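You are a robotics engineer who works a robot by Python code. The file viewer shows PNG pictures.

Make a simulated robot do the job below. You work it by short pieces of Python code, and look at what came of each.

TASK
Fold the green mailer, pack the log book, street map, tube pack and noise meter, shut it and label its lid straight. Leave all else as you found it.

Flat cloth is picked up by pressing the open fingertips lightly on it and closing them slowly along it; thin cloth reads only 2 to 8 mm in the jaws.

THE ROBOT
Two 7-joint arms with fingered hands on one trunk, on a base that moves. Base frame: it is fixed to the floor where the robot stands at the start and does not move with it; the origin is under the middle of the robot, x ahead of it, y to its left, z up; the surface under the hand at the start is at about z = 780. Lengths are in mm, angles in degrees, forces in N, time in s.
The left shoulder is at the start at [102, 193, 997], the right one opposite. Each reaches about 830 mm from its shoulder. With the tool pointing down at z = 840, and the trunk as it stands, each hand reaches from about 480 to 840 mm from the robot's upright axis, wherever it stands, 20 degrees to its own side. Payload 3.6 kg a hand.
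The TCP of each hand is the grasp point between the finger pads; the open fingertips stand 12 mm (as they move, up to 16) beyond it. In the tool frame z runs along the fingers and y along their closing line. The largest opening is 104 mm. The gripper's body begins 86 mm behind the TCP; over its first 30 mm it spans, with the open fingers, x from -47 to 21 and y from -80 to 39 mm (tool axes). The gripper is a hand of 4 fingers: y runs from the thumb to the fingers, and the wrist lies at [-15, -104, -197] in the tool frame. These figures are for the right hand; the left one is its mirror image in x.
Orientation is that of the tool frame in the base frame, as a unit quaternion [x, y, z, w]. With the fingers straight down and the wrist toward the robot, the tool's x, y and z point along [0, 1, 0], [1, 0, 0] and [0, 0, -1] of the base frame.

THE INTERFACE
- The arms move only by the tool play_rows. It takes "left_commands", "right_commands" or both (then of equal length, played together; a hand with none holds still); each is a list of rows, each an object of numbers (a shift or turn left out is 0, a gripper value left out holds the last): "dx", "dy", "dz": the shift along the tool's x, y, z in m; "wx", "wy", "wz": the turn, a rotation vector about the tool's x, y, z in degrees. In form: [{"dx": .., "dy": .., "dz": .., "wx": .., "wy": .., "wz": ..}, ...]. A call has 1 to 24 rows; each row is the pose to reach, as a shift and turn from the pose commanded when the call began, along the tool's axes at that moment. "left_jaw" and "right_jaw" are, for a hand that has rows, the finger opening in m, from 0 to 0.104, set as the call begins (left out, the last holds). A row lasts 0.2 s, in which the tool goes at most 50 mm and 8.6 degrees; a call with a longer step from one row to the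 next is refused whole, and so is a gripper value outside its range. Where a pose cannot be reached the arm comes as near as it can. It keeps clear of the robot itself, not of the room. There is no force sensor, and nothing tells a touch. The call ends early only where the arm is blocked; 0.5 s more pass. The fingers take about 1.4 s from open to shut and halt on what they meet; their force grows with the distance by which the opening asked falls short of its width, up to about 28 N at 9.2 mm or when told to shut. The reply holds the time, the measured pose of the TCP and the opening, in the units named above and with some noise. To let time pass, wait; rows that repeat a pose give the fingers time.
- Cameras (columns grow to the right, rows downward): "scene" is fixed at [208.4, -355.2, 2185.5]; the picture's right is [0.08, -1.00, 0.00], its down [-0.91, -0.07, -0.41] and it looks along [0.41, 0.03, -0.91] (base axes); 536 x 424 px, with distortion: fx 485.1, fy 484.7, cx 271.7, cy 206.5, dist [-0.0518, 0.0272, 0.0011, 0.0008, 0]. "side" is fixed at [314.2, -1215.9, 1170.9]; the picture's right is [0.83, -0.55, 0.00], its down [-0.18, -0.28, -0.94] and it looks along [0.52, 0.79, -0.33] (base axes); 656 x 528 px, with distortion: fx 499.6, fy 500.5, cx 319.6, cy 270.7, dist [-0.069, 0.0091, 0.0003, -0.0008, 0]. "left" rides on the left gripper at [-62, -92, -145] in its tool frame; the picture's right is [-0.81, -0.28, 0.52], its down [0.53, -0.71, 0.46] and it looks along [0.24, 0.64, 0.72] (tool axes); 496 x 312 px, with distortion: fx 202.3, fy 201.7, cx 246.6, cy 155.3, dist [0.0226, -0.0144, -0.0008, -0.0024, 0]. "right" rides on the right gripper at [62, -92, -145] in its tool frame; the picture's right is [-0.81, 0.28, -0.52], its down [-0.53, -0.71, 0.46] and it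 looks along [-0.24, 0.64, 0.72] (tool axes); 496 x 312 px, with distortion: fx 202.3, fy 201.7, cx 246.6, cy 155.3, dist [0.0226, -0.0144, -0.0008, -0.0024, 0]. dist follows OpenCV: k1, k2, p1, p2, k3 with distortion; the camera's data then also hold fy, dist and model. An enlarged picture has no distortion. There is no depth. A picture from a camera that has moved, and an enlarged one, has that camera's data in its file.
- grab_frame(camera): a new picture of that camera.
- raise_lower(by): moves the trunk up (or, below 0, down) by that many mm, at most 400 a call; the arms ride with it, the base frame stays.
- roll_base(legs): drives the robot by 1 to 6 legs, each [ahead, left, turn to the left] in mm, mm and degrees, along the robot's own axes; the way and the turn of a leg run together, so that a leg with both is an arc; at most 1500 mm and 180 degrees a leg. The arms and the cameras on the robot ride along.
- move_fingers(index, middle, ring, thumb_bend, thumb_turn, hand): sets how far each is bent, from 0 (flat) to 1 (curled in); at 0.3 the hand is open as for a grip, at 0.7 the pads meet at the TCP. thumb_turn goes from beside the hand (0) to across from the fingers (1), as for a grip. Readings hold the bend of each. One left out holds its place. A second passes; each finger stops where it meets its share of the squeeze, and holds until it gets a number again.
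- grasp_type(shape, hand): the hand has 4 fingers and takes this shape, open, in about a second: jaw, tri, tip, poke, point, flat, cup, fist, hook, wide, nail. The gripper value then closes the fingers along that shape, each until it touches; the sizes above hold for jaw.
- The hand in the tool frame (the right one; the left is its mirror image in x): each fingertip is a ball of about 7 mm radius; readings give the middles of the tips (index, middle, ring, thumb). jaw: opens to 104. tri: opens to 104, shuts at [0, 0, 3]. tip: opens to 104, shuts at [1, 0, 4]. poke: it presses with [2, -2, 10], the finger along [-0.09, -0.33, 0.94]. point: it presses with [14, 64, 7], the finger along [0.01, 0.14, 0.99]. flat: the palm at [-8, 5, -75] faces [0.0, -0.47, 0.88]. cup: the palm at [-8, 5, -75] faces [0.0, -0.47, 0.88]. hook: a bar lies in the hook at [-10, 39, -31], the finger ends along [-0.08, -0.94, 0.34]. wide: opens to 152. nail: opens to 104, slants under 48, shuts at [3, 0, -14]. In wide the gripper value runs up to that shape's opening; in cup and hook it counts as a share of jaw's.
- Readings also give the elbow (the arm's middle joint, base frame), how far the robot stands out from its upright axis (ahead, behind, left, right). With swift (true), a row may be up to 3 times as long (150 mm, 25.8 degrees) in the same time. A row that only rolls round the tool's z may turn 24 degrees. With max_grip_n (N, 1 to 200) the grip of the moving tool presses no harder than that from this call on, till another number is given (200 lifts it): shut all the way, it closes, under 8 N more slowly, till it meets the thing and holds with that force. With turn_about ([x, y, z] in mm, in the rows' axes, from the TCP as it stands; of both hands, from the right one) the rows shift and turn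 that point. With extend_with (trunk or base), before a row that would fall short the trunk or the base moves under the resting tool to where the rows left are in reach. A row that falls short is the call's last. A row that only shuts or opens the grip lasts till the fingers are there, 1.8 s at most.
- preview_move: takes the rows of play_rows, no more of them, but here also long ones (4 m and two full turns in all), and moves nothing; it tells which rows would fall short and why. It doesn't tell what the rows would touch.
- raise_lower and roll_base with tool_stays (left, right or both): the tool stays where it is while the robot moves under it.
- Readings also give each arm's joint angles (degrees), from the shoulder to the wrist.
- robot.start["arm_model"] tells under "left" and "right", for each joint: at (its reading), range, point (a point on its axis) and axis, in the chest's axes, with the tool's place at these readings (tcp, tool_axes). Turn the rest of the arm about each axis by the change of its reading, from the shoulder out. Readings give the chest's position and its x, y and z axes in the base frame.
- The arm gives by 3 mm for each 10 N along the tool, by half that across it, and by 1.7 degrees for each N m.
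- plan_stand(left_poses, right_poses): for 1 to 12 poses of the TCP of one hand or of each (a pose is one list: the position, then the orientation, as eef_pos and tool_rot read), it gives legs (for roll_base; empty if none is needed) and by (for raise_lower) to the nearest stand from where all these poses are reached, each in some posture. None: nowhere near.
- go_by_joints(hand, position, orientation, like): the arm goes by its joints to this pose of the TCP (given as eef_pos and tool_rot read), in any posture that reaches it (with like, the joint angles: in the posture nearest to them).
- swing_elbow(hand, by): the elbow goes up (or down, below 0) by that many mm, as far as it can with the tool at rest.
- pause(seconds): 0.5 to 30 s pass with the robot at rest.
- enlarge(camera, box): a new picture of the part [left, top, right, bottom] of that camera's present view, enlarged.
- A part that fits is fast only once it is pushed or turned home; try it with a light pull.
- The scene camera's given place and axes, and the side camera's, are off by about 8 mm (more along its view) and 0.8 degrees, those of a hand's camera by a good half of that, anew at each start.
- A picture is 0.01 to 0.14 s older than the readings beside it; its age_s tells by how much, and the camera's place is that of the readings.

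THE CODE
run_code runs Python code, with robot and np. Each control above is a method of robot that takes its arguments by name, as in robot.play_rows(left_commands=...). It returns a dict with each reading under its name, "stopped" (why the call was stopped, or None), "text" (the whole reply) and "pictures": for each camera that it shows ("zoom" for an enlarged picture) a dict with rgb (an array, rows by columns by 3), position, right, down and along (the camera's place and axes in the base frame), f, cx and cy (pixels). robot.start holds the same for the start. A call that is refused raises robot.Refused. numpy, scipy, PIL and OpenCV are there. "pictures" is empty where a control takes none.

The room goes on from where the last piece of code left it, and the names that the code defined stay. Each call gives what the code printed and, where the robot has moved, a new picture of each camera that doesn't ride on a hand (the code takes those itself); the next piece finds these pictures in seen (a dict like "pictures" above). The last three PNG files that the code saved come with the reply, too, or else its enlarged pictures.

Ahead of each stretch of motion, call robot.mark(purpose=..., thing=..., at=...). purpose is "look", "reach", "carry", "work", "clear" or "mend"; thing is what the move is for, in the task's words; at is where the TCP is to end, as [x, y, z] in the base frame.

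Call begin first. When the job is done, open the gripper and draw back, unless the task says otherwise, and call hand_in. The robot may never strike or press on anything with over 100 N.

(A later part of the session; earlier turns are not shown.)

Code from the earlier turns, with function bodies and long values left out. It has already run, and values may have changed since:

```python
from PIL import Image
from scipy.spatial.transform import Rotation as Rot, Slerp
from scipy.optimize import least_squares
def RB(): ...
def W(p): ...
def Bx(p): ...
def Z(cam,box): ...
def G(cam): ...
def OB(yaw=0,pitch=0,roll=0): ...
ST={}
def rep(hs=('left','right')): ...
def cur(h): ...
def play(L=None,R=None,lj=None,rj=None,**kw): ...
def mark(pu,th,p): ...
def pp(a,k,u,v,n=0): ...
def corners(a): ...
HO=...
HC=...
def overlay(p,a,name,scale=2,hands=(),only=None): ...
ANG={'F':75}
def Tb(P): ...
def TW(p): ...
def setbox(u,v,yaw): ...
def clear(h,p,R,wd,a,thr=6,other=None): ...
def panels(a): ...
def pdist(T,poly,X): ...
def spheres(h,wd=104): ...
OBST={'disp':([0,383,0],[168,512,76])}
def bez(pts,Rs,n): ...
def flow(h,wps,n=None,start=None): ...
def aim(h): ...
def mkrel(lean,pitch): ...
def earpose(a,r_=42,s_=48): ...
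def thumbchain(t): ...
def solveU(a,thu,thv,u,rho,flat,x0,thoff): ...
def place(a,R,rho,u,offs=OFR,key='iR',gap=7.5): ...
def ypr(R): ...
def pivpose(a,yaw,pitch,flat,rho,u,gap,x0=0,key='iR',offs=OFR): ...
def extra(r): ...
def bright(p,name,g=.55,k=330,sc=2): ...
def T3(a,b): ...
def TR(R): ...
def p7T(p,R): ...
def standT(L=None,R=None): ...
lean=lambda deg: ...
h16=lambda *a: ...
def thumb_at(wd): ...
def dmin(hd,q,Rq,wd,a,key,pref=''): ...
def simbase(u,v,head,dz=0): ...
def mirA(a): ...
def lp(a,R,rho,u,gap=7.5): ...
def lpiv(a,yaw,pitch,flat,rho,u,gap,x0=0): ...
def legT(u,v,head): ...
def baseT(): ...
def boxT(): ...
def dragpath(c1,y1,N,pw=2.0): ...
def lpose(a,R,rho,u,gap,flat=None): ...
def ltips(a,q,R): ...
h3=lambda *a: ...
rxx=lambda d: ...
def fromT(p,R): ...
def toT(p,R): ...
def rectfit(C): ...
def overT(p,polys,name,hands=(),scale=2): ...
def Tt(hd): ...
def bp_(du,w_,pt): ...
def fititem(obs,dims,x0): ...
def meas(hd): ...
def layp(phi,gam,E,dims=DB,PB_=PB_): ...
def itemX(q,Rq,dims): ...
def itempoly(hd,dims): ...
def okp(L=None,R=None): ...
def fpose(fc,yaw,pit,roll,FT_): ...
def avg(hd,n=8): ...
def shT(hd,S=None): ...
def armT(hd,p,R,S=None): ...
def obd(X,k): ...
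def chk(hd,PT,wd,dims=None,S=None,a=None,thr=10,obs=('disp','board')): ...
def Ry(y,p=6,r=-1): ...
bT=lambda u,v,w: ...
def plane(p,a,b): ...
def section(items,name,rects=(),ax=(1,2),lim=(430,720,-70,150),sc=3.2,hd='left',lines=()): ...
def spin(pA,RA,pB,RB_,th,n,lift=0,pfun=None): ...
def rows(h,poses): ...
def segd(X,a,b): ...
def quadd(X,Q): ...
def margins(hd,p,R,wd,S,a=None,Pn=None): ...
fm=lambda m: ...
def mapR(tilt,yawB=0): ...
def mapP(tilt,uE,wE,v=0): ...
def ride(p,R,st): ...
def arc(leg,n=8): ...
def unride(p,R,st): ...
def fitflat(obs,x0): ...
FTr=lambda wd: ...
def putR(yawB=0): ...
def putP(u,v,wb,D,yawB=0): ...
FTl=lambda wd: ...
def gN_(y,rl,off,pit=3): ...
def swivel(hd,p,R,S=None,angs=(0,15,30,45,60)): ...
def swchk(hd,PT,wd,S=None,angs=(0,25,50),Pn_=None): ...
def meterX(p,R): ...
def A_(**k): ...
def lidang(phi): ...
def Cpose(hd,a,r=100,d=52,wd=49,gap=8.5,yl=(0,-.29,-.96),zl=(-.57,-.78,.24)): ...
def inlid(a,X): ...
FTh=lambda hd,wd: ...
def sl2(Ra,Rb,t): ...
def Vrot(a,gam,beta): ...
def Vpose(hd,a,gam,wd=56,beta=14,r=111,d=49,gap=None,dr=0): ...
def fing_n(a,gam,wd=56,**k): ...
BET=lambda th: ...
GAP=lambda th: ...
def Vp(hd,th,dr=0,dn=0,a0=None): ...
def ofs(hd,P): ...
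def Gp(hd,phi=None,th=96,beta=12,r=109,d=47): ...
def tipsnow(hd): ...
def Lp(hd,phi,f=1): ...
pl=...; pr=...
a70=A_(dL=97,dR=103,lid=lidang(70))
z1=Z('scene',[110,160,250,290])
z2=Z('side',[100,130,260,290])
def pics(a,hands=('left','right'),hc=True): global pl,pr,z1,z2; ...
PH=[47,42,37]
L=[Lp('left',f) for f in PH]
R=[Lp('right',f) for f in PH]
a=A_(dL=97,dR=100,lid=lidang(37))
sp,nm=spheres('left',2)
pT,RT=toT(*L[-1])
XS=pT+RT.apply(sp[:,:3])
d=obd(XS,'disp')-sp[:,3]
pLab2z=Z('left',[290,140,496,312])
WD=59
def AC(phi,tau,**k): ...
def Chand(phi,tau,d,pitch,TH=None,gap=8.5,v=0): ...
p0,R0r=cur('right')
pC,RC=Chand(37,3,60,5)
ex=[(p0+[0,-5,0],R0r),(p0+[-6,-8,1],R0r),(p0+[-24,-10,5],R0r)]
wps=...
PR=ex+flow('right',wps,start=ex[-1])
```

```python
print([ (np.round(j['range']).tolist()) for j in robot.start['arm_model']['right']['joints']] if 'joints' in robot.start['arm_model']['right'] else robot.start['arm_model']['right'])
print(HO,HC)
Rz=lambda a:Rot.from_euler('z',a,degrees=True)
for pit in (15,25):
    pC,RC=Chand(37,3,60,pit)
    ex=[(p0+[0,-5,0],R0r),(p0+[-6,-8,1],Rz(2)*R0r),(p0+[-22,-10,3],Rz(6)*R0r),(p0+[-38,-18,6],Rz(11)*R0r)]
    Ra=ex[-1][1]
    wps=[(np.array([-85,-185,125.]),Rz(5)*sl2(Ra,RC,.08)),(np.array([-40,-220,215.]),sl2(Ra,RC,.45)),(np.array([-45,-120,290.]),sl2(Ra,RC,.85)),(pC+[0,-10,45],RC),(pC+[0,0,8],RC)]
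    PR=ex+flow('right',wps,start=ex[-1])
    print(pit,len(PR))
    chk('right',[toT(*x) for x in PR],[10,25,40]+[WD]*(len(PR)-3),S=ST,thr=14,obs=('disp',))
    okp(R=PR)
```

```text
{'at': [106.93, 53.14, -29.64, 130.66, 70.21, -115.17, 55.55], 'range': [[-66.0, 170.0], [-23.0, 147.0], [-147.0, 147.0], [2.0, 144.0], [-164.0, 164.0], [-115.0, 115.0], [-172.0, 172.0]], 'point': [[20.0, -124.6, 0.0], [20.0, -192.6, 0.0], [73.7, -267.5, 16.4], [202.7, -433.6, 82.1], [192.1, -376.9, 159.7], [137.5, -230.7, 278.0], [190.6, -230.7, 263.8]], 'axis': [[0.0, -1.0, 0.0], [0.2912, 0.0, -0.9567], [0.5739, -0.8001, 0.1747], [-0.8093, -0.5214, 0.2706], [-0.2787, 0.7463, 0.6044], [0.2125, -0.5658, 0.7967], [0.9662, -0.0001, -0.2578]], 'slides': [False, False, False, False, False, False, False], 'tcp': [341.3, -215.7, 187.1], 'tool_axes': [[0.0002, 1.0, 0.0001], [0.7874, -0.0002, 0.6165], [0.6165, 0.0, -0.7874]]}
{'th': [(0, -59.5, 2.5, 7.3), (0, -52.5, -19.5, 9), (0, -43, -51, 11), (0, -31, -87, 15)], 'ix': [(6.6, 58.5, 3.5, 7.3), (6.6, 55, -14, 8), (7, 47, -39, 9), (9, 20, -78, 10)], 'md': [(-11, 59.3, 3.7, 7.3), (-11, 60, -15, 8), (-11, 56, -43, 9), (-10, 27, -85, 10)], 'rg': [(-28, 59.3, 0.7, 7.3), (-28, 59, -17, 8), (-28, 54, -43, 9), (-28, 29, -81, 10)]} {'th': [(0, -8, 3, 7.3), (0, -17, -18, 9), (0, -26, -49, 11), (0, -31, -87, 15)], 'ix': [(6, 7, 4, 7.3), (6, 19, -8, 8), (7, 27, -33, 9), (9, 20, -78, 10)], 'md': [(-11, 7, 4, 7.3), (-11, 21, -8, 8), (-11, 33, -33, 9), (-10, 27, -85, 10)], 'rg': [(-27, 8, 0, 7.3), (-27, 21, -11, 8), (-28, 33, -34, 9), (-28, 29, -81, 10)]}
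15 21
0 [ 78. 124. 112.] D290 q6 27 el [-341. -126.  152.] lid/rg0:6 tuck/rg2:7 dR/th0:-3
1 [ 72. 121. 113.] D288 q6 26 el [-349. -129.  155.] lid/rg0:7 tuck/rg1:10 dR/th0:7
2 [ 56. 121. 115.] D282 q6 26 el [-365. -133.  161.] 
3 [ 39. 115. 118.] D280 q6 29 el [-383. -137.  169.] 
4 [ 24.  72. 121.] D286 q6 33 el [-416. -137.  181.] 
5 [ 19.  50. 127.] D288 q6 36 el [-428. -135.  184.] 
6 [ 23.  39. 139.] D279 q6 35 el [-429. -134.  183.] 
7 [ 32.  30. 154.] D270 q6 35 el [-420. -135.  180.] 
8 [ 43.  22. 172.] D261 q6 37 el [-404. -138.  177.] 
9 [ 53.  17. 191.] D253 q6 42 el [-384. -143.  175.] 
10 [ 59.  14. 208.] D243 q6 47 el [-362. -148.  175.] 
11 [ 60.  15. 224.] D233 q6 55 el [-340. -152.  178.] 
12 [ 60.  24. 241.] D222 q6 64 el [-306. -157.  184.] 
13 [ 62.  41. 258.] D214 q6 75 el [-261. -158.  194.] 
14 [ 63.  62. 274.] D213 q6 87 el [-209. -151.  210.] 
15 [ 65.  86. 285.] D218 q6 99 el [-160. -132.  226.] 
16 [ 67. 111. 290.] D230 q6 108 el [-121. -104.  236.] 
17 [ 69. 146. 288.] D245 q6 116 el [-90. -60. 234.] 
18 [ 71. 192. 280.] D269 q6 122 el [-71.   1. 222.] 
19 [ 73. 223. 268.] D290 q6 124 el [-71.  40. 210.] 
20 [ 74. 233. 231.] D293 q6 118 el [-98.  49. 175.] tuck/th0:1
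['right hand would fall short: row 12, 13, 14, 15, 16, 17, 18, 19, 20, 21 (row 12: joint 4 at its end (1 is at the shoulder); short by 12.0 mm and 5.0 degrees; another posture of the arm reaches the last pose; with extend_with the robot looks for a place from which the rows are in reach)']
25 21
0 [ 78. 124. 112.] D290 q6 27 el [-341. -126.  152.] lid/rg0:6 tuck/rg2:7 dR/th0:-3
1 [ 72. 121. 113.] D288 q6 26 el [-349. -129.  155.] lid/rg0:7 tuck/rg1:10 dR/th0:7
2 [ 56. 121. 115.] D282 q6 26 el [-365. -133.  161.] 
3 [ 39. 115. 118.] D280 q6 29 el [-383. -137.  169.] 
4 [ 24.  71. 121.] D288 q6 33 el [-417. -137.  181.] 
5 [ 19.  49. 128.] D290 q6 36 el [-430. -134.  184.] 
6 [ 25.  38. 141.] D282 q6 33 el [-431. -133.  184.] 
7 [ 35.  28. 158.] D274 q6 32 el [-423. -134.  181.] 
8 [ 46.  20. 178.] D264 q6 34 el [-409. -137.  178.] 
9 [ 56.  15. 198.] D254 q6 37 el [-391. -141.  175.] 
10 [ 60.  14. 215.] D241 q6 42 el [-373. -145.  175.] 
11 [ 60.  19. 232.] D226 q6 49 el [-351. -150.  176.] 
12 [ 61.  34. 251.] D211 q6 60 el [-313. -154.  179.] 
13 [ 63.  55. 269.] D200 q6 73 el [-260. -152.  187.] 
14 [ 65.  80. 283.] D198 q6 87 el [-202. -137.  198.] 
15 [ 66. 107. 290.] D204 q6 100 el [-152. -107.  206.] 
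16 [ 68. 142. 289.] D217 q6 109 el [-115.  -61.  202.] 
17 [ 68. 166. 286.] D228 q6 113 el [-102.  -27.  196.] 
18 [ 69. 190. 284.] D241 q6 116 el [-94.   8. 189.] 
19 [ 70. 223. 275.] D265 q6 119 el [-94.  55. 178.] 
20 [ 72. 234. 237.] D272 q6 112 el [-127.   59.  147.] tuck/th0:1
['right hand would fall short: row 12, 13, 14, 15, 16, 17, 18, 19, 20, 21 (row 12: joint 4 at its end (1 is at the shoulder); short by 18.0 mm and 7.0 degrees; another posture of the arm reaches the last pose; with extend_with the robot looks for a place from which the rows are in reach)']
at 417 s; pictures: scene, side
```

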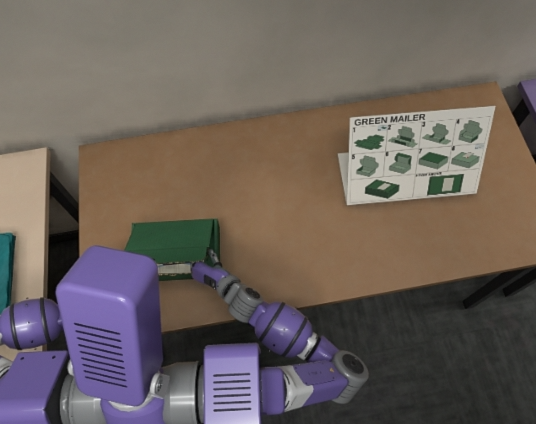

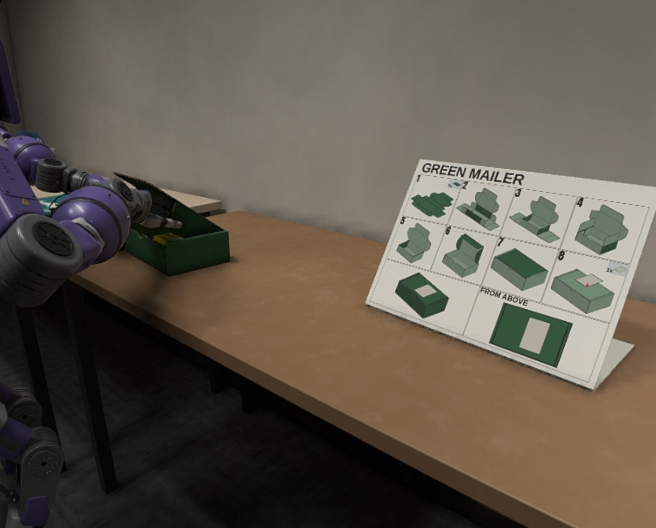

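```python
from scipy.optimize import minimize
PnA=panels(ANG)
def handclear(hd,p,R,wd,Pn,keys=('lid','tuck','dR','dL','oR','oL','F','B')):
    s,nm=spheres(hd,wd); X=p+R.apply(s[:,:3]); return min((pdist(*Pn[k],X)-s[:,3]).min() for k in keys)
SH={hd:Bx(TW(shT(hd,ST)[0])) for hd in('left','right')}; print(SH)
def Dof(hd,p,R): return np.linalg.norm(p+R.apply([15 if hd=='left' else -15,-104,-197])-SH[hd])
def optpath(hd,start,end,mids,wd,Pn,cl=16,Dmin=250,Dmax=580,extra_cost=None,skip=(1,1),it=60):
    sp_,nm_=spheres(hd,wd); keys=('lid','tuck','dR','dL','oR','oL','F','B')
    def build(x): return [(m[0]+x[6*i:6*i+3]*30,Rot.from_rotvec(x[6*i+3:6*i+6]*.15)*m[1]) for i,m in enumerate(mids)]
    def path(x,n=16):
        w=[start]+build(x)+[end]; return bez([a for a,b in w],[b for a,b in w],n)
    def cost(x):
        P=path(x); c=0; pv=start
        X=np.concatenate([p+R.apply(sp_[:,:3]) for p,R in P]); d=np.min([pdist(*Pn[k],X) for k in keys],axis=0).reshape(len(P),-1)-sp_[:,3]; d=d.min(1)
        for i,(p,R) in enumerate(P):
            c+=np.hypot(np.linalg.norm(p-pv[0])/40,np.degrees((R*pv[1].inv()).magnitude())/7.5); pv=(p,R)
            D=Dof(hd,p,R); c+=.02*max(0,Dmin-D)**2+.02*max(0,D-Dmax)**2
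            lim=cl*min(1,(i+1)/(skip[0]+1),(len(P)-1-i)/(skip[1]+1)); c+=.05*max(0,lim-d[i])**2
            if extra_cost: c+=extra_cost(p,R)
        return c
    r=minimize(cost,np.zeros(6*len(mids)),method='L-BFGS-B',options=dict(maxiter=it,eps=1e-3)); print('cost',r.fun)
    return build(r.x)
pC,RC=Chand(37,3,60,12)
Ra=ex[-1][1]
mids=[(np.array([-70,-190,130.]),Rz(8)*sl2(Ra,RC,.08)),(np.array([10,-170,220.]),sl2(Ra,RC,.5)),(np.array([-10,-50,250.]),sl2(Ra,RC,.9))]
import time; t0=time.time()
m=optpath('right',ex[-1],(pC+[6,0,12],RC),mids,WD,PnA,it=25); print(time.time()-t0)
PR=ex+flow('right',m+[(pC+[6,0,12],RC)],start=ex[-1])+[(pC,RC)]
for p,R in PR: print(p.round(),round(Dof('right',p,R)),round(handclear('right',p,R,WD,PnA)))
okp(R=PR)
```

```text
{'left': array([-425.5,  183.8,  390.4]), 'right': array([-430.3, -201.4,  390.4])}
cost 15.868156937558389
16.469741344451904
[ -35. -109.  112.] 290 2
[ -41. -112.  113.] 288 5
[ -57. -114.  115.] 282 15
[ -73. -122.  118.] 280 24
[ -70. -157.  135.] 274 8
[ -66. -179.  150.] 268 22
[ -59. -180.  163.] 258 21
[ -46. -172.  174.] 252 14
[ -31. -159.  184.] 251 23
[ -18. -144.  193.] 253 39
[ -14. -130.  201.] 252 36
[ -14. -114.  209.] 250 22
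[-16. -95. 218.] 252 15
[-19. -75. 225.] 259 17
[-23. -55. 231.] 270 18
[-27. -36. 232.] 283 17
[-35. -18. 233.] 295 13
[-46.  -0. 233.] 306 7
[-52.  -0. 221.] 301 -6
['every row is in reach']
at 417 s; pictures: scene, side
```

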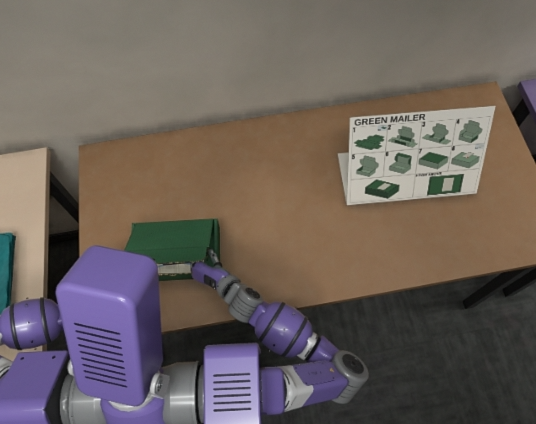

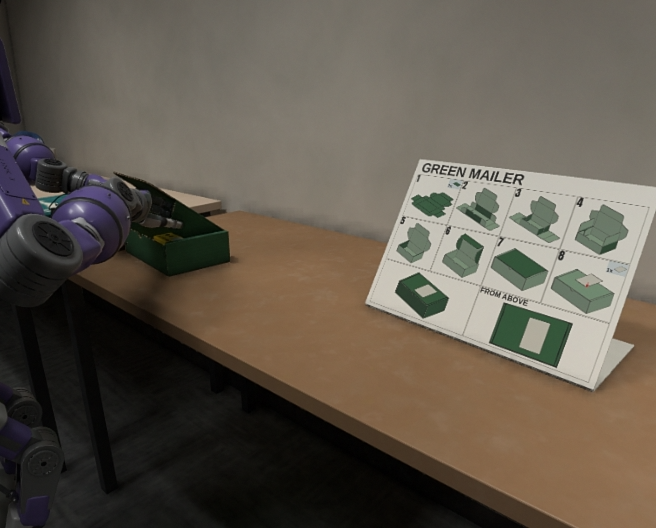

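```python
TH=np.array([0.2,-37.1,6.5])
pC,RC=Chand(37,2,59,12,TH=TH)
ex=[(p0+[0,-5,0],R0r),(p0+[-6,-8,1],Rz(2)*R0r),(p0+[-24,-10,3],Rz(6)*R0r),(p0+[-44,-20,6],Rz(12)*R0r)]
m2=[(m[0][0]+[-8,-8,0],m[0][1]),(m[1][0]+[4,-3,5],m[1][1]),(m[2][0]+[3,0,6],m[2][1])]
PR=ex+flow('right',m2+[(pC+[5,0,11],RC)],start=ex[-1])+[(pC,RC)]
print([(round(Dof('right',p,R)),round(handclear('right',p,R,WD,PnA))) for p,R in PR])
if okp(R=PR):
    mark('reach','tuck of the green mailer lid',pC)
    r=play(R=PR,rj=WD,max_grip_n=200); rep(); print(ST['right_fingertips'])
    pics(ANG)
```

```text
[(290, 2), (288, 5), (281, 16), (279, 26), (272, 16), (266, 31), (255, 29), (249, 21), (250, 26), (254, 43), (255, 42), (253, 29), (255, 22), (262, 24), (273, 25), (286, 23), (296, 17), (306, 9), (301, -3)]
['every row is in reach']
left tcp [-36.2  99.8 110.1] err [-1.1  0.  -1.5] rot err [0. 0. 0.] w 2.1 jaw q [ 83.  68. -97. 134. -32. -34.  25.] el [-303.  459.  303.]
   tips [[-37.1, 102.2, 103.6], [-29.2, 102.7, 119.1], [-22.4, 102.2, 134.9], [-35.3, 115.4, 106.4]]
right tcp [-51.7  -0.5 223.5] err [-0.8 -0.3 -1.5] rot err [ 0.1 -0.2  0. ] w 60.2 wide q [ 102.   21.  -75.  132.   33. -114.   89.] el [-136. -290.  317.]
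   tips [[-14.4, 5.3, 227.1], [-15.4, -11.8, 227.4], [-15.6, -27.2, 231.9], [-86.5, -0.7, 212.9]]
t 422.0 base [180.6, -91.5, 7.3] chest [-445.4   -8.5  399.9]
[[5.8, 37.2, 4.4], [-11.3, 36.3, 3.8], [-26.7, 37.0, -0.6], [-0.2, -36.3, 3.0]]
at 422 s; pictures: scene, side, o1.png, o2.png, o3.png
```

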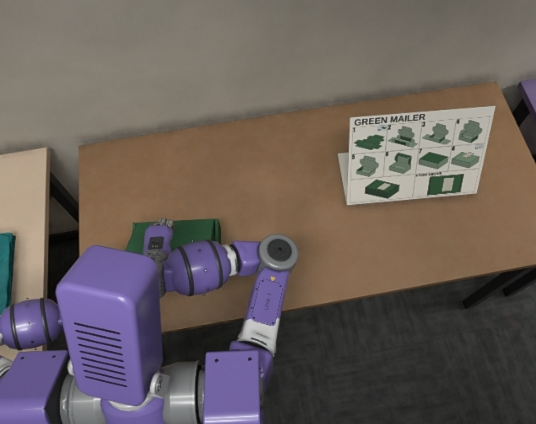

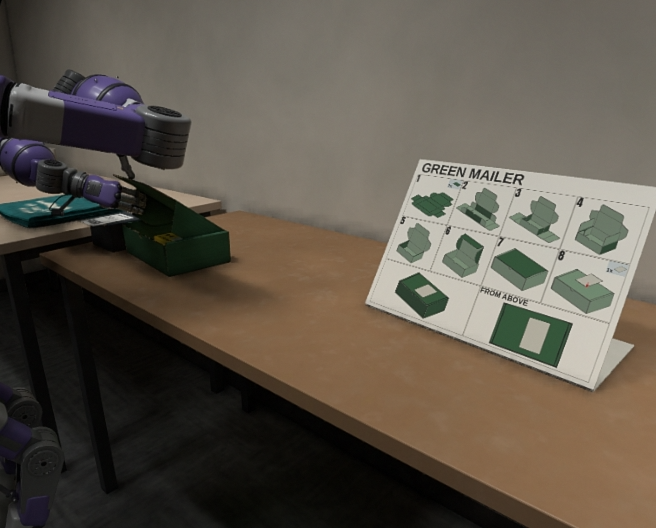

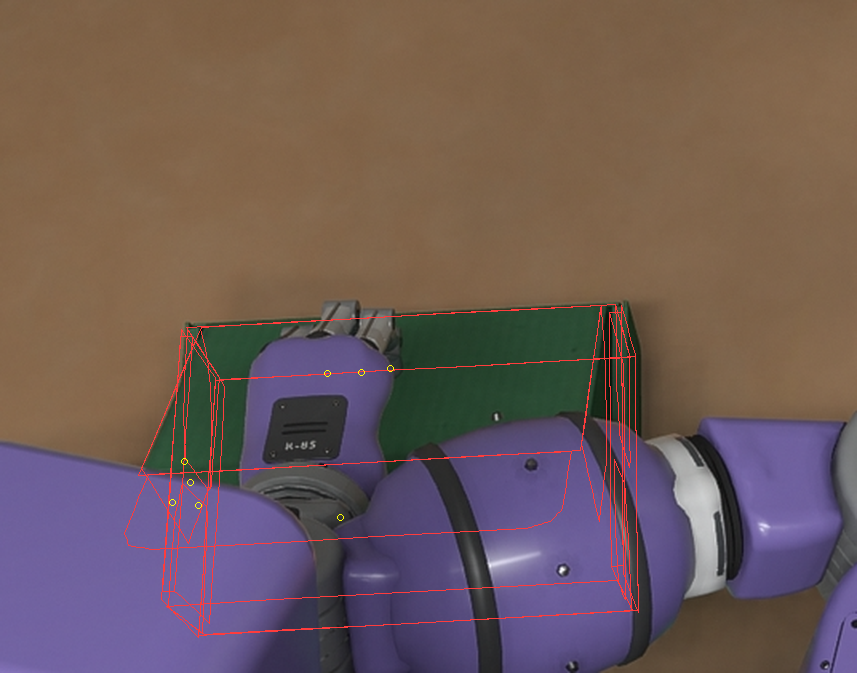

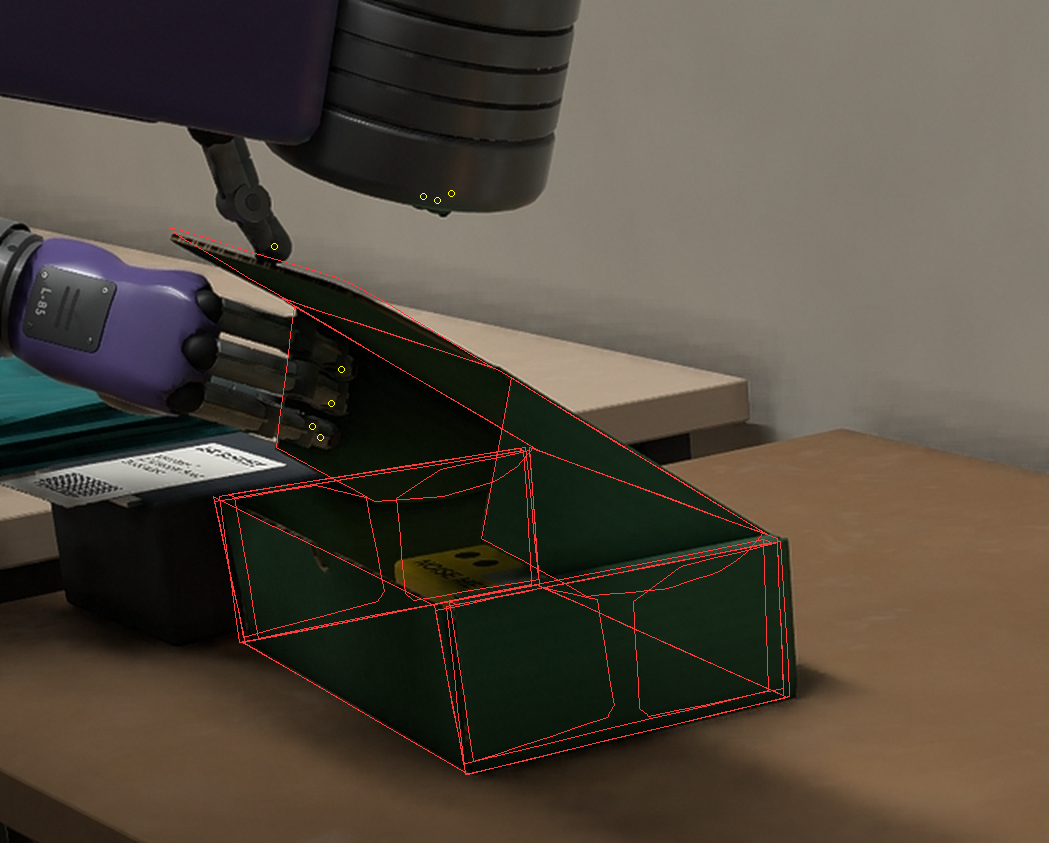

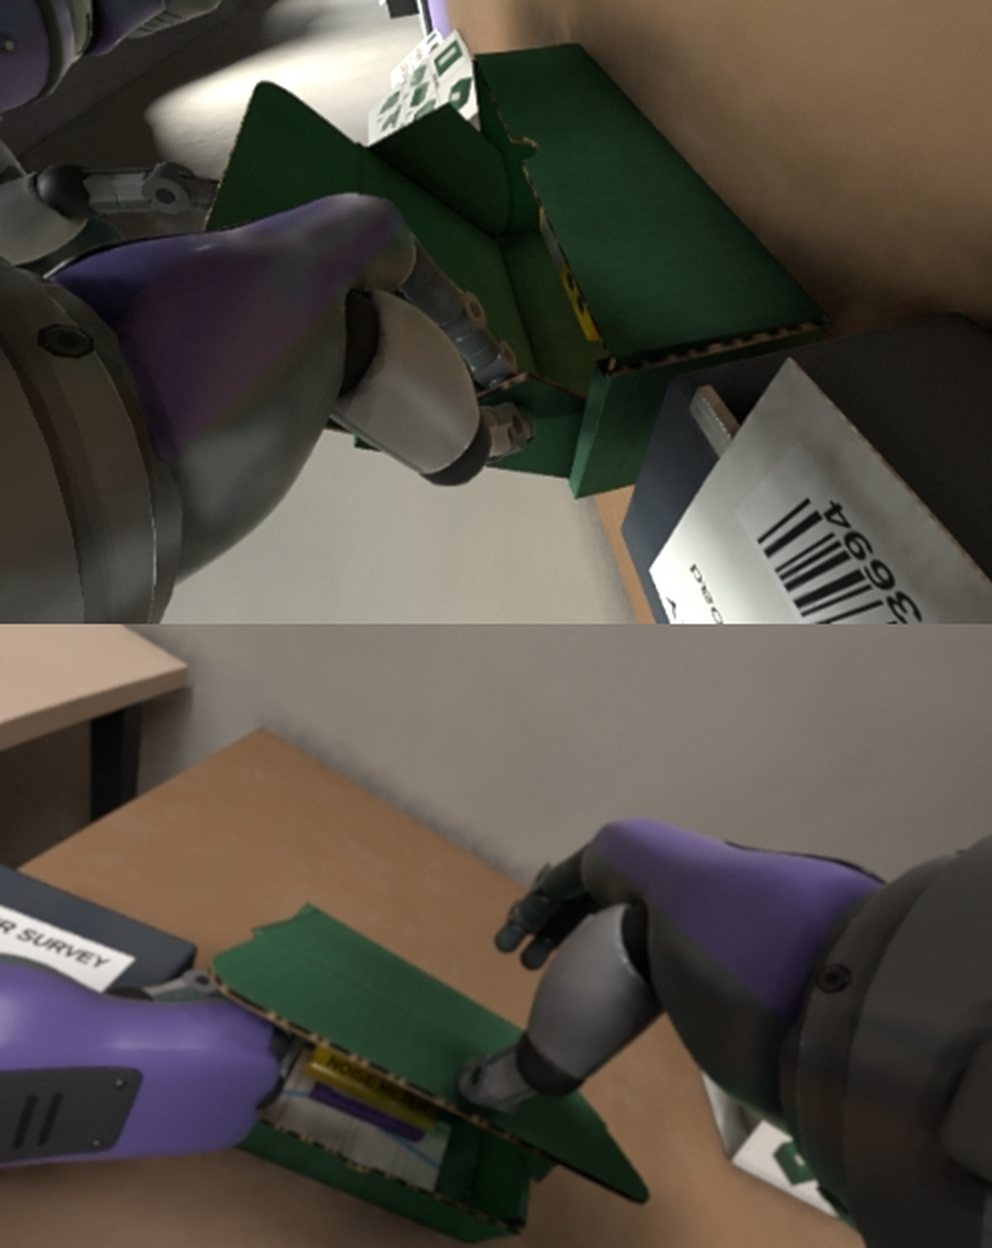

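```python
print(OBST)
for k in('B','oR','oL','F','lid'): print(k,np.round(panels(ANG)[k][1],1).tolist(),np.round(corners(ANG)[k],1).tolist())
overlay(pl,ANG,'o1.png',scale=2.4); overlay(pr,ANG,'o2.png',scale=2.4,hands=('right',))
```

```text
{'disp': ([0, 383, 0], [168, 512, 76]), 'board': ([165, -745, 0], [395, -315, 330]), 'book': ([-25, -610, 0], [90, -450, 12]), 'tab2': ([-175, 630, -15], [580, 1400, 18]), 'teal': ([-100, 690, 18], [275, 900, 75]), 'tab1': ([-98, -1000, -30], [582, 527, 0]), 'map': ([211, 464, 0], [371, 553.5, 7])}
B [[79.0, -123.3], [154.5, -123.3], [154.5, 123.3], [79.0, 123.3]] [[79.0, -123.3, 1.7], [81.0, -123.3, 77.2], [81.0, 123.3, 77.2], [79.0, 123.3, 1.7]]
oR [[-80.5, -126.5], [80.5, -126.5], [80.5, -201.5], [-80.5, -201.5]] [[-80.5, -126.5, 1.7], [80.5, -126.5, 1.7], [80.5, -126.5, 76.7], [-80.5, -126.5, 76.7]]
oL [[-80.5, 126.5], [80.5, 126.5], [80.5, 201.5], [-80.5, 201.5]] [[-80.5, 126.5, 1.7], [80.5, 126.5, 1.7], [80.5, 126.5, 76.7], [-80.5, 126.5, 76.7]]
F [[-155.0, -123.3], [-79.0, -123.3], [-79.0, 123.3], [-155.0, 123.3]] [[-84.5, -123.3, 77.5], [-79.0, -123.3, 1.7], [-79.0, 123.3, 1.7], [-84.5, 123.3, 77.5]]
lid [[154.5, -115.0], [309.0, -115.0], [309.0, 115.0], [154.5, 115.0]] [[81.0, -115.0, 77.2], [-42.3, -115.0, 170.2], [-42.3, 115.0, 170.2], [81.0, 115.0, 77.2]]
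at 422 s; pictures: o1.png, o2.png
```

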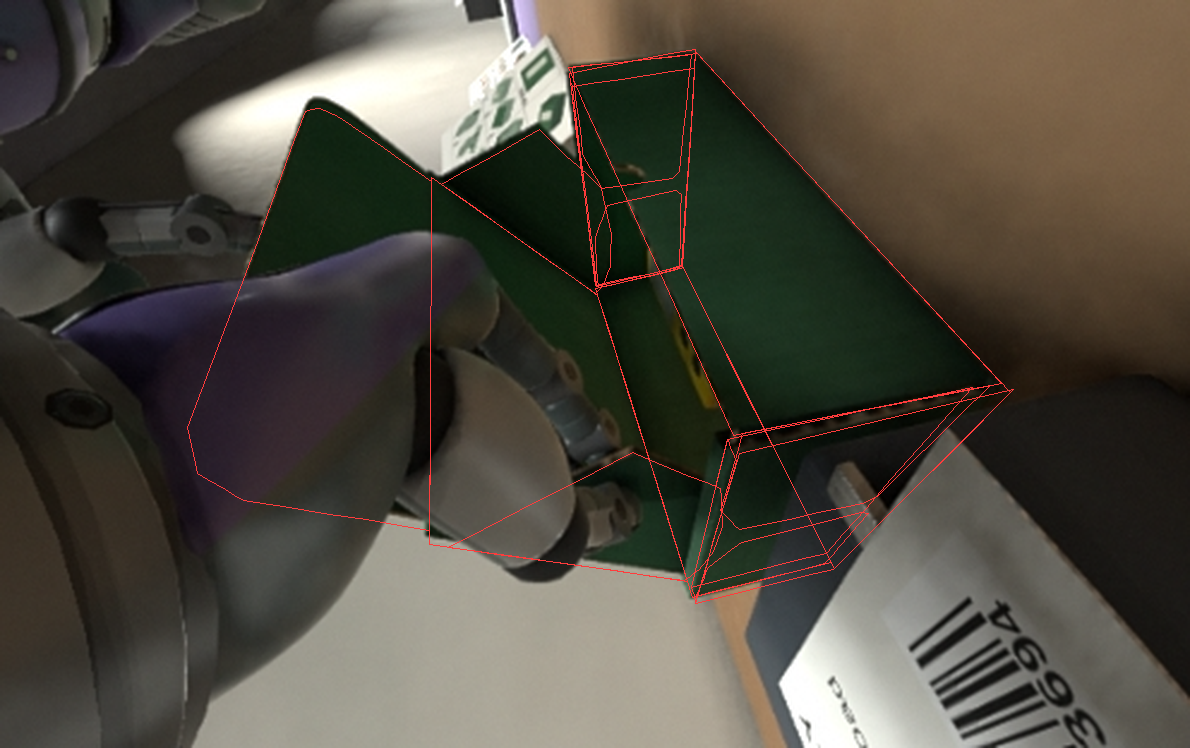

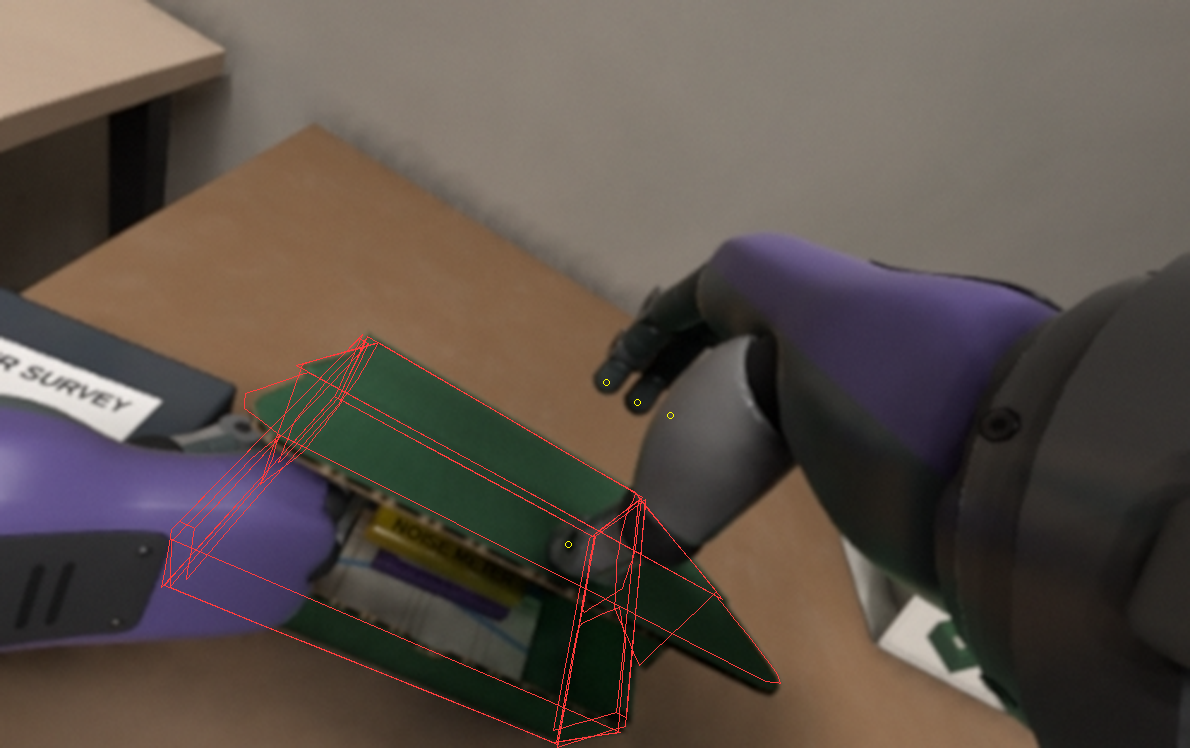

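```python
o=Tb(W([1.5,-3,0])); setbox(o[0],o[1],boxT()[1]-.1); print(boxT())
ANG.update(dL=89,lid=lidang(36.5))
PnA=panels(ANG); SH={hd:Bx(TW(shT(hd,ST)[0])) for hd in('left','right')}
q0,RL0=cur('left'); print(q0,RL0.as_matrix().round(2))
WL=70
sL,nL=spheres('left',WL)
def blk(u,yaw,tilt=8,v0=8,w=62): return np.array([u,v0,w]),Rot.from_euler('y',-tilt,degrees=True)*OB(-90+yaw)
def blkres(x):
    p,R=blk(*x); X=p+R.apply(sL[:,:3]); d=pdist(*PnA['B'],X)-sL[:,3]
    return [d[[n.startswith('th') for n in nL]].min(),d[[n.startswith('ix') for n in nL]].min()]
s=least_squares(blkres,[98,0]); print(s.x,s.fun); pBk,RBk=blk(*s.x); print((pBk+RBk.apply(FTl(WL))).round(1),Dof('left',pBk,RBk),clear('left',pBk,RBk,WL,ANG,12))
pr_,Rr_=cur('right'); sR,_=spheres('right',WD); XR=pr_+Rr_.apply(sR[:,:3])
def lcost(p,R):
    X=p+R.apply(sL[:,:3]); d=(obd(Tb(W(X)),'disp')-sL[:,3]).min(); d2=(np.linalg.norm(X[:,None]-XR[None],axis=2)-sL[:,3,None]-sR[None,:,3]).min()
    return .05*max(0,24-d)**2+.02*max(0,45-d2)**2
exL=[(q0+[0,4,0],RL0),(q0+[0,8,0],RL0),(q0+[-7,10,1],Rz(-2)*RL0),(q0+[-25,12,4],Rz(-6)*RL0),(q0+[-44,21,8],Rz(-12)*RL0)]
Ra=exL[-1][1]
mids=[(np.array([-70,200,140.]),sl2(Ra,RBk,.15)),(np.array([20,170,165.]),sl2(Ra,RBk,.55)),(np.array([100,70,130.]),sl2(Ra,RBk,.9))]
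endL=(pBk+[14,0,8],RBk)
mL=optpath('left',exL[-1],endL,mids,WL,PnA,cl=22,extra_cost=lcost,it=20,skip=(0,3))
PL=exL+flow('left',mL+[endL],start=exL[-1])+[(pBk+[5,0,2],RBk),(pBk,RBk)]
for p,R in PL:
    X=p+R.apply(sL[:,:3]); print(p.round(),round(Dof('left',p,R)),round(handclear('left',p,R,WL,PnA)),round((obd(Tb(W(X)),'disp')-sL[:,3]).min()),round((np.linalg.norm(X[:,None]-XR[None],axis=2)-sL[:,3,None]-sR[None,:,3]).min()))
okp(L=PL)
```

```text
(array([127.2, 224. ]), np.float64(-7.092315713850106))
[-36.8 102.7 111.6] [[ 0.4  0.   0.9]
 [ 0.1 -1.   0. ]
 [ 0.9  0.1 -0.4]]
[96.6  4. ] [0. 0.]
[[ 94.4 -34.6  57.9]
 [111.2 -33.7  59.5]
 [126.5 -32.6  65.8]
 [ 93.9  50.5  58.6]] 526.2587755114752 B/th1:0 lid/th1:0
cost 12.753994715442731
[-37. 107. 112.] 287 2 23 66
[-37. 111. 112.] 287 2 22 69
[-44. 113. 113.] 285 6 23 70
[-62. 115. 116.] 278 16 26 69
[-81. 124. 120.] 278 27 30 80
[-82. 148. 125.] 279 22 35 98
[-84. 171. 131.] 283 25 41 118
[-84. 194. 140.] 288 35 49 136
[-63. 192. 148.] 300 26 56 133
[-19. 189. 154.] 338 22 62 123
[ 18. 183. 156.] 378 24 65 118
[ 40. 166. 152.] 403 22 66 108
[ 59. 134. 142.] 426 24 64 93
[ 76.  96. 129.] 451 23 69 70
[ 90.  63. 114.] 479 19 87 66
[101.  35.  94.] 508 12 109 76
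[111.   8.  70.] 538 15 125 69
[102.   8.  64.] 531 5 119 68
[97.  8. 62.] 526 0 117 67
['left hand would fall short: row 16, 17, 18, 19 (row 16: joint 1, 2 at its end (1 is at the shoulder); short by 6.0 mm and 1.0 degrees; another posture of the arm reaches the last pose; with extend_with the robot looks for a place from which the rows are in reach)']
at 422 s; pictures: scene, side
```

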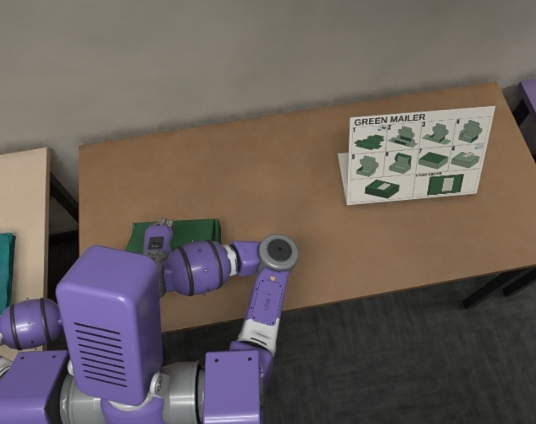

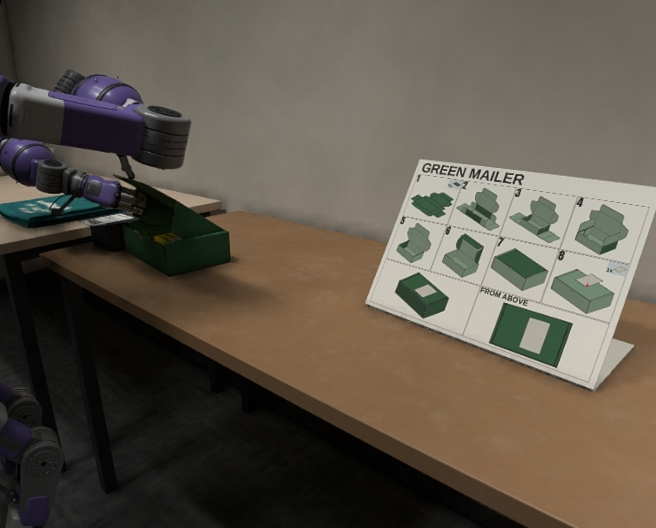

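```python
def blk(u,yaw,tilt=8,v0=8,w=62,pit=0): return np.array([u,v0,w]),Rot.from_euler('y',-tilt,degrees=True)*OB(-90+yaw,pit)
def mkblk(tilt,v0,w,pit):
    def f(x):
        p,R=blk(x[0],x[1],tilt,v0,w,pit); X=p+R.apply(sL[:,:3]); d=pdist(*PnA['B'],X)-sL[:,3]
        return [d[[n.startswith('th') for n in nL]].min(),d[[n.startswith('ix') for n in nL]].min()]
    s=least_squares(f,[105,0]); return blk(s.x[0],s.x[1],tilt,v0,w,pit),s.x
def mkPL(pBk,RBk,RB0=RBk):
    dR=(RBk*RB0.inv()).as_rotvec()
    mm=[(mL[0][0],mL[0][1]),(mL[1][0],Rot.from_rotvec(dR*.4)*mL[1][1]),(mL[2][0],Rot.from_rotvec(dR*.85)*mL[2][1])]
    return exL+flow('left',mm+[(pBk+[14,0,8],RBk)],start=exL[-1])+[(pBk+[5,0,2],RBk),(pBk,RBk)]
for tilt,v0,w,pit in[(8,20,55,15),(15,20,55,15),(8,20,48,25),(15,25,48,25),(20,25,55,10)]:
    (pb,Rb),x=mkblk(tilt,v0,w,pit); P=mkPL(pb,Rb)
    print(tilt,v0,w,pit,x.round(1),(pb+Rb.apply(FTl(WL)))[[0,3]].round().tolist(),round(Dof('left',pb,Rb)),clear('left',pb,Rb,WL,ANG,12)); okp(L=P)
```

```text
8 20 55 15 [98.2  3.3] [[94.0, -22.0, 62.0], [98.0, 60.0, 41.0]] 537 B/th1:-0 lid/ix1:0
['left hand would fall short: row 17, 18, 19 (row 17: joint 1, 2 at its end (1 is at the shoulder); short by 29.0 mm and 3.0 degrees; another posture of the arm reaches the last pose; with extend_with the robot looks for a place from which the rows are in reach)']
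15 20 55 15 [101.7   3.2] [[97.0, -22.0, 61.0], [103.0, 60.0, 41.0]] 524 B/ix1:0 lid/ix1:0 dL/cam:9
['left hand would fall short: row 17, 18, 19 (row 17: joint 1, 2 at its end (1 is at the shoulder); short by 19.0 mm and 2.0 degrees; another posture of the arm reaches the last pose; with extend_with the robot looks for a place from which the rows are in reach)']
8 20 48 25 [100.1   2.6] [[94.0, -20.0, 62.0], [101.0, 57.0, 27.0]] 556 B/th2:-0 lid/ix1:0
['left hand would fall short: row 17, 18, 19 (row 17: joint 1, 2 at its end (1 is at the shoulder); short by 38.0 mm and 4.0 degrees; another posture of the arm reaches the last pose; with extend_with the robot looks for a place from which the rows are in reach)']
15 25 48 25 [104.4   2.1] [[97.0, -15.0, 61.0], [108.0, 62.0, 28.0]] 547 B/ix1:0 lid/ix1:0
['left hand would fall short: row 17, 18, 19 (row 17: joint 1, 2 at its end (1 is at the shoulder); short by 29.0 mm and 3.0 degrees; another posture of the arm reaches the last pose; with extend_with the robot looks for a place from which the rows are in reach)']
20 25 55 10 [104.1   3.9] [[100.0, -18.0, 57.0], [105.0, 66.0, 44.0]] 506 B/th1:0 lid/th1:0 dL/cam:1
['left hand would fall short: row 17, 18, 19 (row 17: joint 1, 2 at its end (1 is at the shoulder); short by 10.0 mm and 1.0 degrees; another posture of the arm reaches the last pose; with extend_with the robot looks for a place from which the rows are in reach)']
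at 422 s; pictures: scene, side
```

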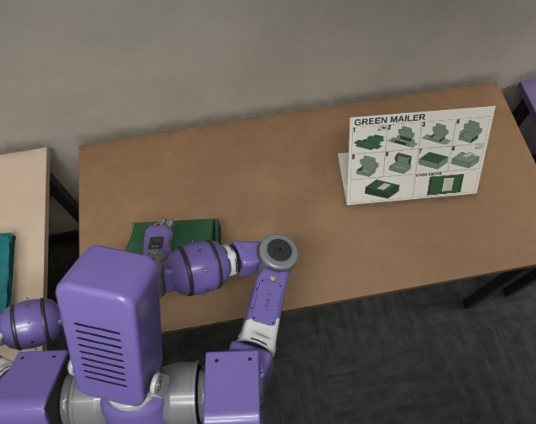

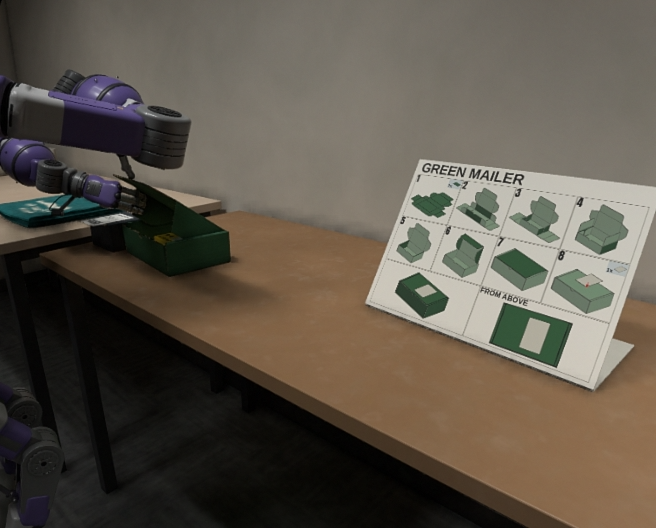

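```python
print([k for k in ST.keys()])
AM=robot.start['arm_model']
def FK(hd,q,full=False):
    m=AM[hd]; T=np.eye(4); pts=[]
    for i in range(7):
        ax=np.array(m['axis'][i]); pt=np.array(m['point'][i]); Rm=Rot.from_rotvec(ax/np.linalg.norm(ax)*np.radians(q[i]-m['at'][i])).as_matrix()
        H=np.eye(4); H[:3,:3]=Rm; H[:3,3]=pt-Rm@pt; pts.append((T@np.r_[pt,1])[:3]); T=T@H
    C=np.array([ST[k] for k in ST if k.startswith('chest') and 'position' not in k]).reshape(3,3).T; c0=np.array(ST['chest position'])
    p=c0+C@(T@np.r_[m['tcp'],1])[:3]; Rm=Rot.from_matrix(C@T[:3,:3]@np.array(m['tool_axes']).T)
    return (Bx(p),RB().inv()*Rm,Bx(c0+np.array(pts)@C.T)) if full else (Bx(p),RB().inv()*Rm)
ql=np.array(ST['left_joint angles']); a_,b_,c_=FK('left',ql,True); print(a_,cur('left')[0],np.degrees((b_*cur('left')[1].inv()).magnitude()),c_.round())
def IKs(hd,p,R,q,w=None):
    q=np.array(q,float); w=np.ones(7) if w is None else w
    for it in range(30):
        a,b=FK(hd,q); e=np.r_[(p-a)/1000,(R*b.inv()).as_rotvec()*.3]
        if np.linalg.norm(e)<2e-4: break
        J=np.zeros((6,7))
        for j in range(7):
            d=q.copy(); d[j]+=.1; a2,b2=FK(hd,d); J[:,j]=np.r_[(a2-a)/1000,(b2*b.inv()).as_rotvec()*.3]/np.radians(.1)
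        Jw=J*w; q+=np.degrees(w*(Jw.T@np.linalg.solve(Jw@Jw.T+1e-5*np.eye(6),e)))
    return q
q=ql
for p,R in PL: q=IKs('left',p,R,q); print(p.round(),q.round(),FK('left',q,True)[2][3].round())
```

```text
['stopped', 'text', 't', 'left_eef_pos', 'left_tool_rot', 'left_grip_width', 'left_shape', 'left_bend', 'left_fingertips', 'left_joint angles', 'left_elbow', 'right_eef_pos', 'right_tool_rot', 'right_grip_width', 'right_shape', 'right_bend', 'right_fingertips', 'right_joint angles', 'right_elbow', 'trunk travel left (down, up)', 'robot x, y, heading', 'stands out', 'chest position', 'chest axes', "left joints allow a turn about the tool's z of", "right joints allow a turn about the tool's z of", 'taken', 'right hand out of reach, approached as far as the arm can']
[-37.4 102.3 110.9] [-36.8 102.7 111.6] 0.07237464626390602 [[-428.  118.  391.]
 [-427.  186.  391.]
 [-397.  272.  370.]
 [-307.  462.  303.]
 [-263.  388.  259.]
 [-212.  208.  202.]
 [-172.  175.  186.]]
[-37. 107. 112.] [ 83.  68. -97. 134. -33. -33.  26.] [-310.  464.  306.]
[-37. 111. 112.] [ 82.  69. -96. 134. -33. -32.  26.] [-313.  466.  308.]
[-44. 113. 113.] [ 82.  71. -96. 135. -35. -29.  27.] [-321.  471.  312.]
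[-62. 115. 116.] [ 81.  75. -95. 136. -40. -24.  30.] [-338.  478.  321.]
[-81. 124. 120.] [ 76.  80. -90. 136. -55. -14.  43.] [-363.  488.  335.]
[-82. 148. 125.] [ 72.  85. -85. 136. -66.  -8.  58.] [-383.  494.  353.]
[-84. 171. 131.] [  68.   90.  -78.  135. -107.   -5.  102.] [-399.  498.  371.]
[-84. 194. 140.] [  48.   94.  -55.  134. -165.   -6.  167.] [-408.  499.  396.]
[-63. 192. 148.] [  -1.   97.   -0.  132. -219.   -6.  233.] [-381.  495.  409.]
[-19. 189. 154.] [ -25.  106.   29.  123. -223.  -11.  251.] [-329.  481.  430.]
[ 18. 183. 156.] [ -30.  115.   36.  114. -215.  -16.  254.] [-285.  459.  449.]
[ 40. 166. 152.] [ -33.  123.   38.  107. -211.  -18.  258.] [-250.  435.  460.]
[ 59. 134. 142.] [ -37.  133.   40.  101. -207.  -18.  262.] [-212.  401.  466.]
[ 76.  96. 129.] [ -40.  142.   42.   94. -203.  -19.  267.] [-178.  360.  465.]
[ 90.  63. 114.] [ -44.  150.   43.   86. -200.  -22.  271.] [-153.  322.  457.]
[101.  35.  94.] [ -48.  157.   44.   76. -198.  -27.  274.] [-134.  285.  440.]
[111.   8.  70.] [ -54.  165.   45.   65. -196.  -33.  276.] [-120.  246.  414.]
[102.   8.  64.] [ -54.  164.   44.   68. -196.  -30.  276.] [-121.  250.  415.]
[97.  8. 62.] [ -53.  163.   44.   70. -196.  -29.  276.] [-122.  252.  416.]
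at 422 s; pictures: none, as the robot has not moved
```

```python
def simq(hd,P,q=None,pr=False):
    q=np.array(ST[hd+'_joint angles']) if q is None else q; out=[]
    for p,R in P:
        q=IKs(hd,p,R,q); out.append(q)
        if pr: print(p.round(),q.round(),FK(hd,q,True)[2][3].round(),round(Dof(hd,p,R)))
    return np.array(out)
(pBk,RBk),x=mkblk(10,12,60,3)
for ye,y1,y2,f1,f2 in[(-6,8,10,.1,.45),(-3,12,14,.1,.45),(-3,12,14,.25,.6),(-6,4,4,.3,.7),(-3,18,18,.0,.3)]:
    exL=[(q0+[0,4,0],RL0),(q0+[0,8,0],RL0),(q0+[-7,10,1],Rz(ye*.2)*RL0),(q0+[-25,12,4],Rz(ye*.6)*RL0),(q0+[-43,21,8],Rz(ye)*RL0)]
    mm=[(np.array([-70,190,136.]),Rz(y1)*sl2(RL0,RBk,f1)),(np.array([20,185,156.]),Rz(y2)*sl2(RL0,RBk,f2)),(np.array([90,70,120.]),Rz(y2/3)*sl2(RL0,RBk,.85))]
    P=exL+flow('left',mm+[(pBk+[14,0,8],RBk)],start=exL[-1])+[(pBk+[5,0,2],RBk),(pBk,RBk)]
    Q=simq('left',P); print(ye,y1,y2,f1,f2,len(P),'maxq2',Q[:,1].max().round(),'minD',round(min(Dof('left',*x) for x in P)),Q[-1].round(),'cl',[round(handclear('left',*x,WL,PnA)) for x in P[4:-2]]); okp(L=P)
```

```text
-6 8 10 0.1 0.45 17 maxq2 87.0 minD 248 [104.  28. -94.  71. 111. -43. -60.] cl [23, 12, 25, 17, 25, 31, 31, 30, 22, 14, 15]
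['every row is in reach']
-3 12 14 0.1 0.45 18 maxq2 86.0 minD 243 [104.  28. -94.  71. 110. -43. -60.] cl [22, 8, 24, 19, 18, 33, 31, 32, 31, 21, 13, 15]
['every row is in reach']
-3 12 14 0.25 0.6 18 maxq2 87.0 minD 245 [103.  28. -91.  71. 108. -44. -60.] cl [22, 7, 21, 22, 19, 29, 32, 32, 31, 21, 13, 15]
['every row is in reach']
-6 4 4 0.3 0.7 18 maxq2 89.0 minD 261 [104.  28. -94.  71. 111. -43. -60.] cl [23, 9, 24, 23, 20, 25, 28, 28, 29, 23, 14, 15]
['every row is in reach']
-3 18 18 0.0 0.3 19 maxq2 82.0 minD 233 [106.  28. -96.  71. 113. -42. -61.] cl [22, 6, 19, 22, 14, 26, 36, 34, 34, 31, 21, 13, 15]
['left hand would fall short: row 8 (row 8: joint 4 at its end (1 is at the shoulder); short by 12.0 mm and 6.0 degrees; another posture of the arm reaches the last pose; with extend_with the robot looks for a place from which the rows are in reach)']
at 422 s; pictures: scene, side
```

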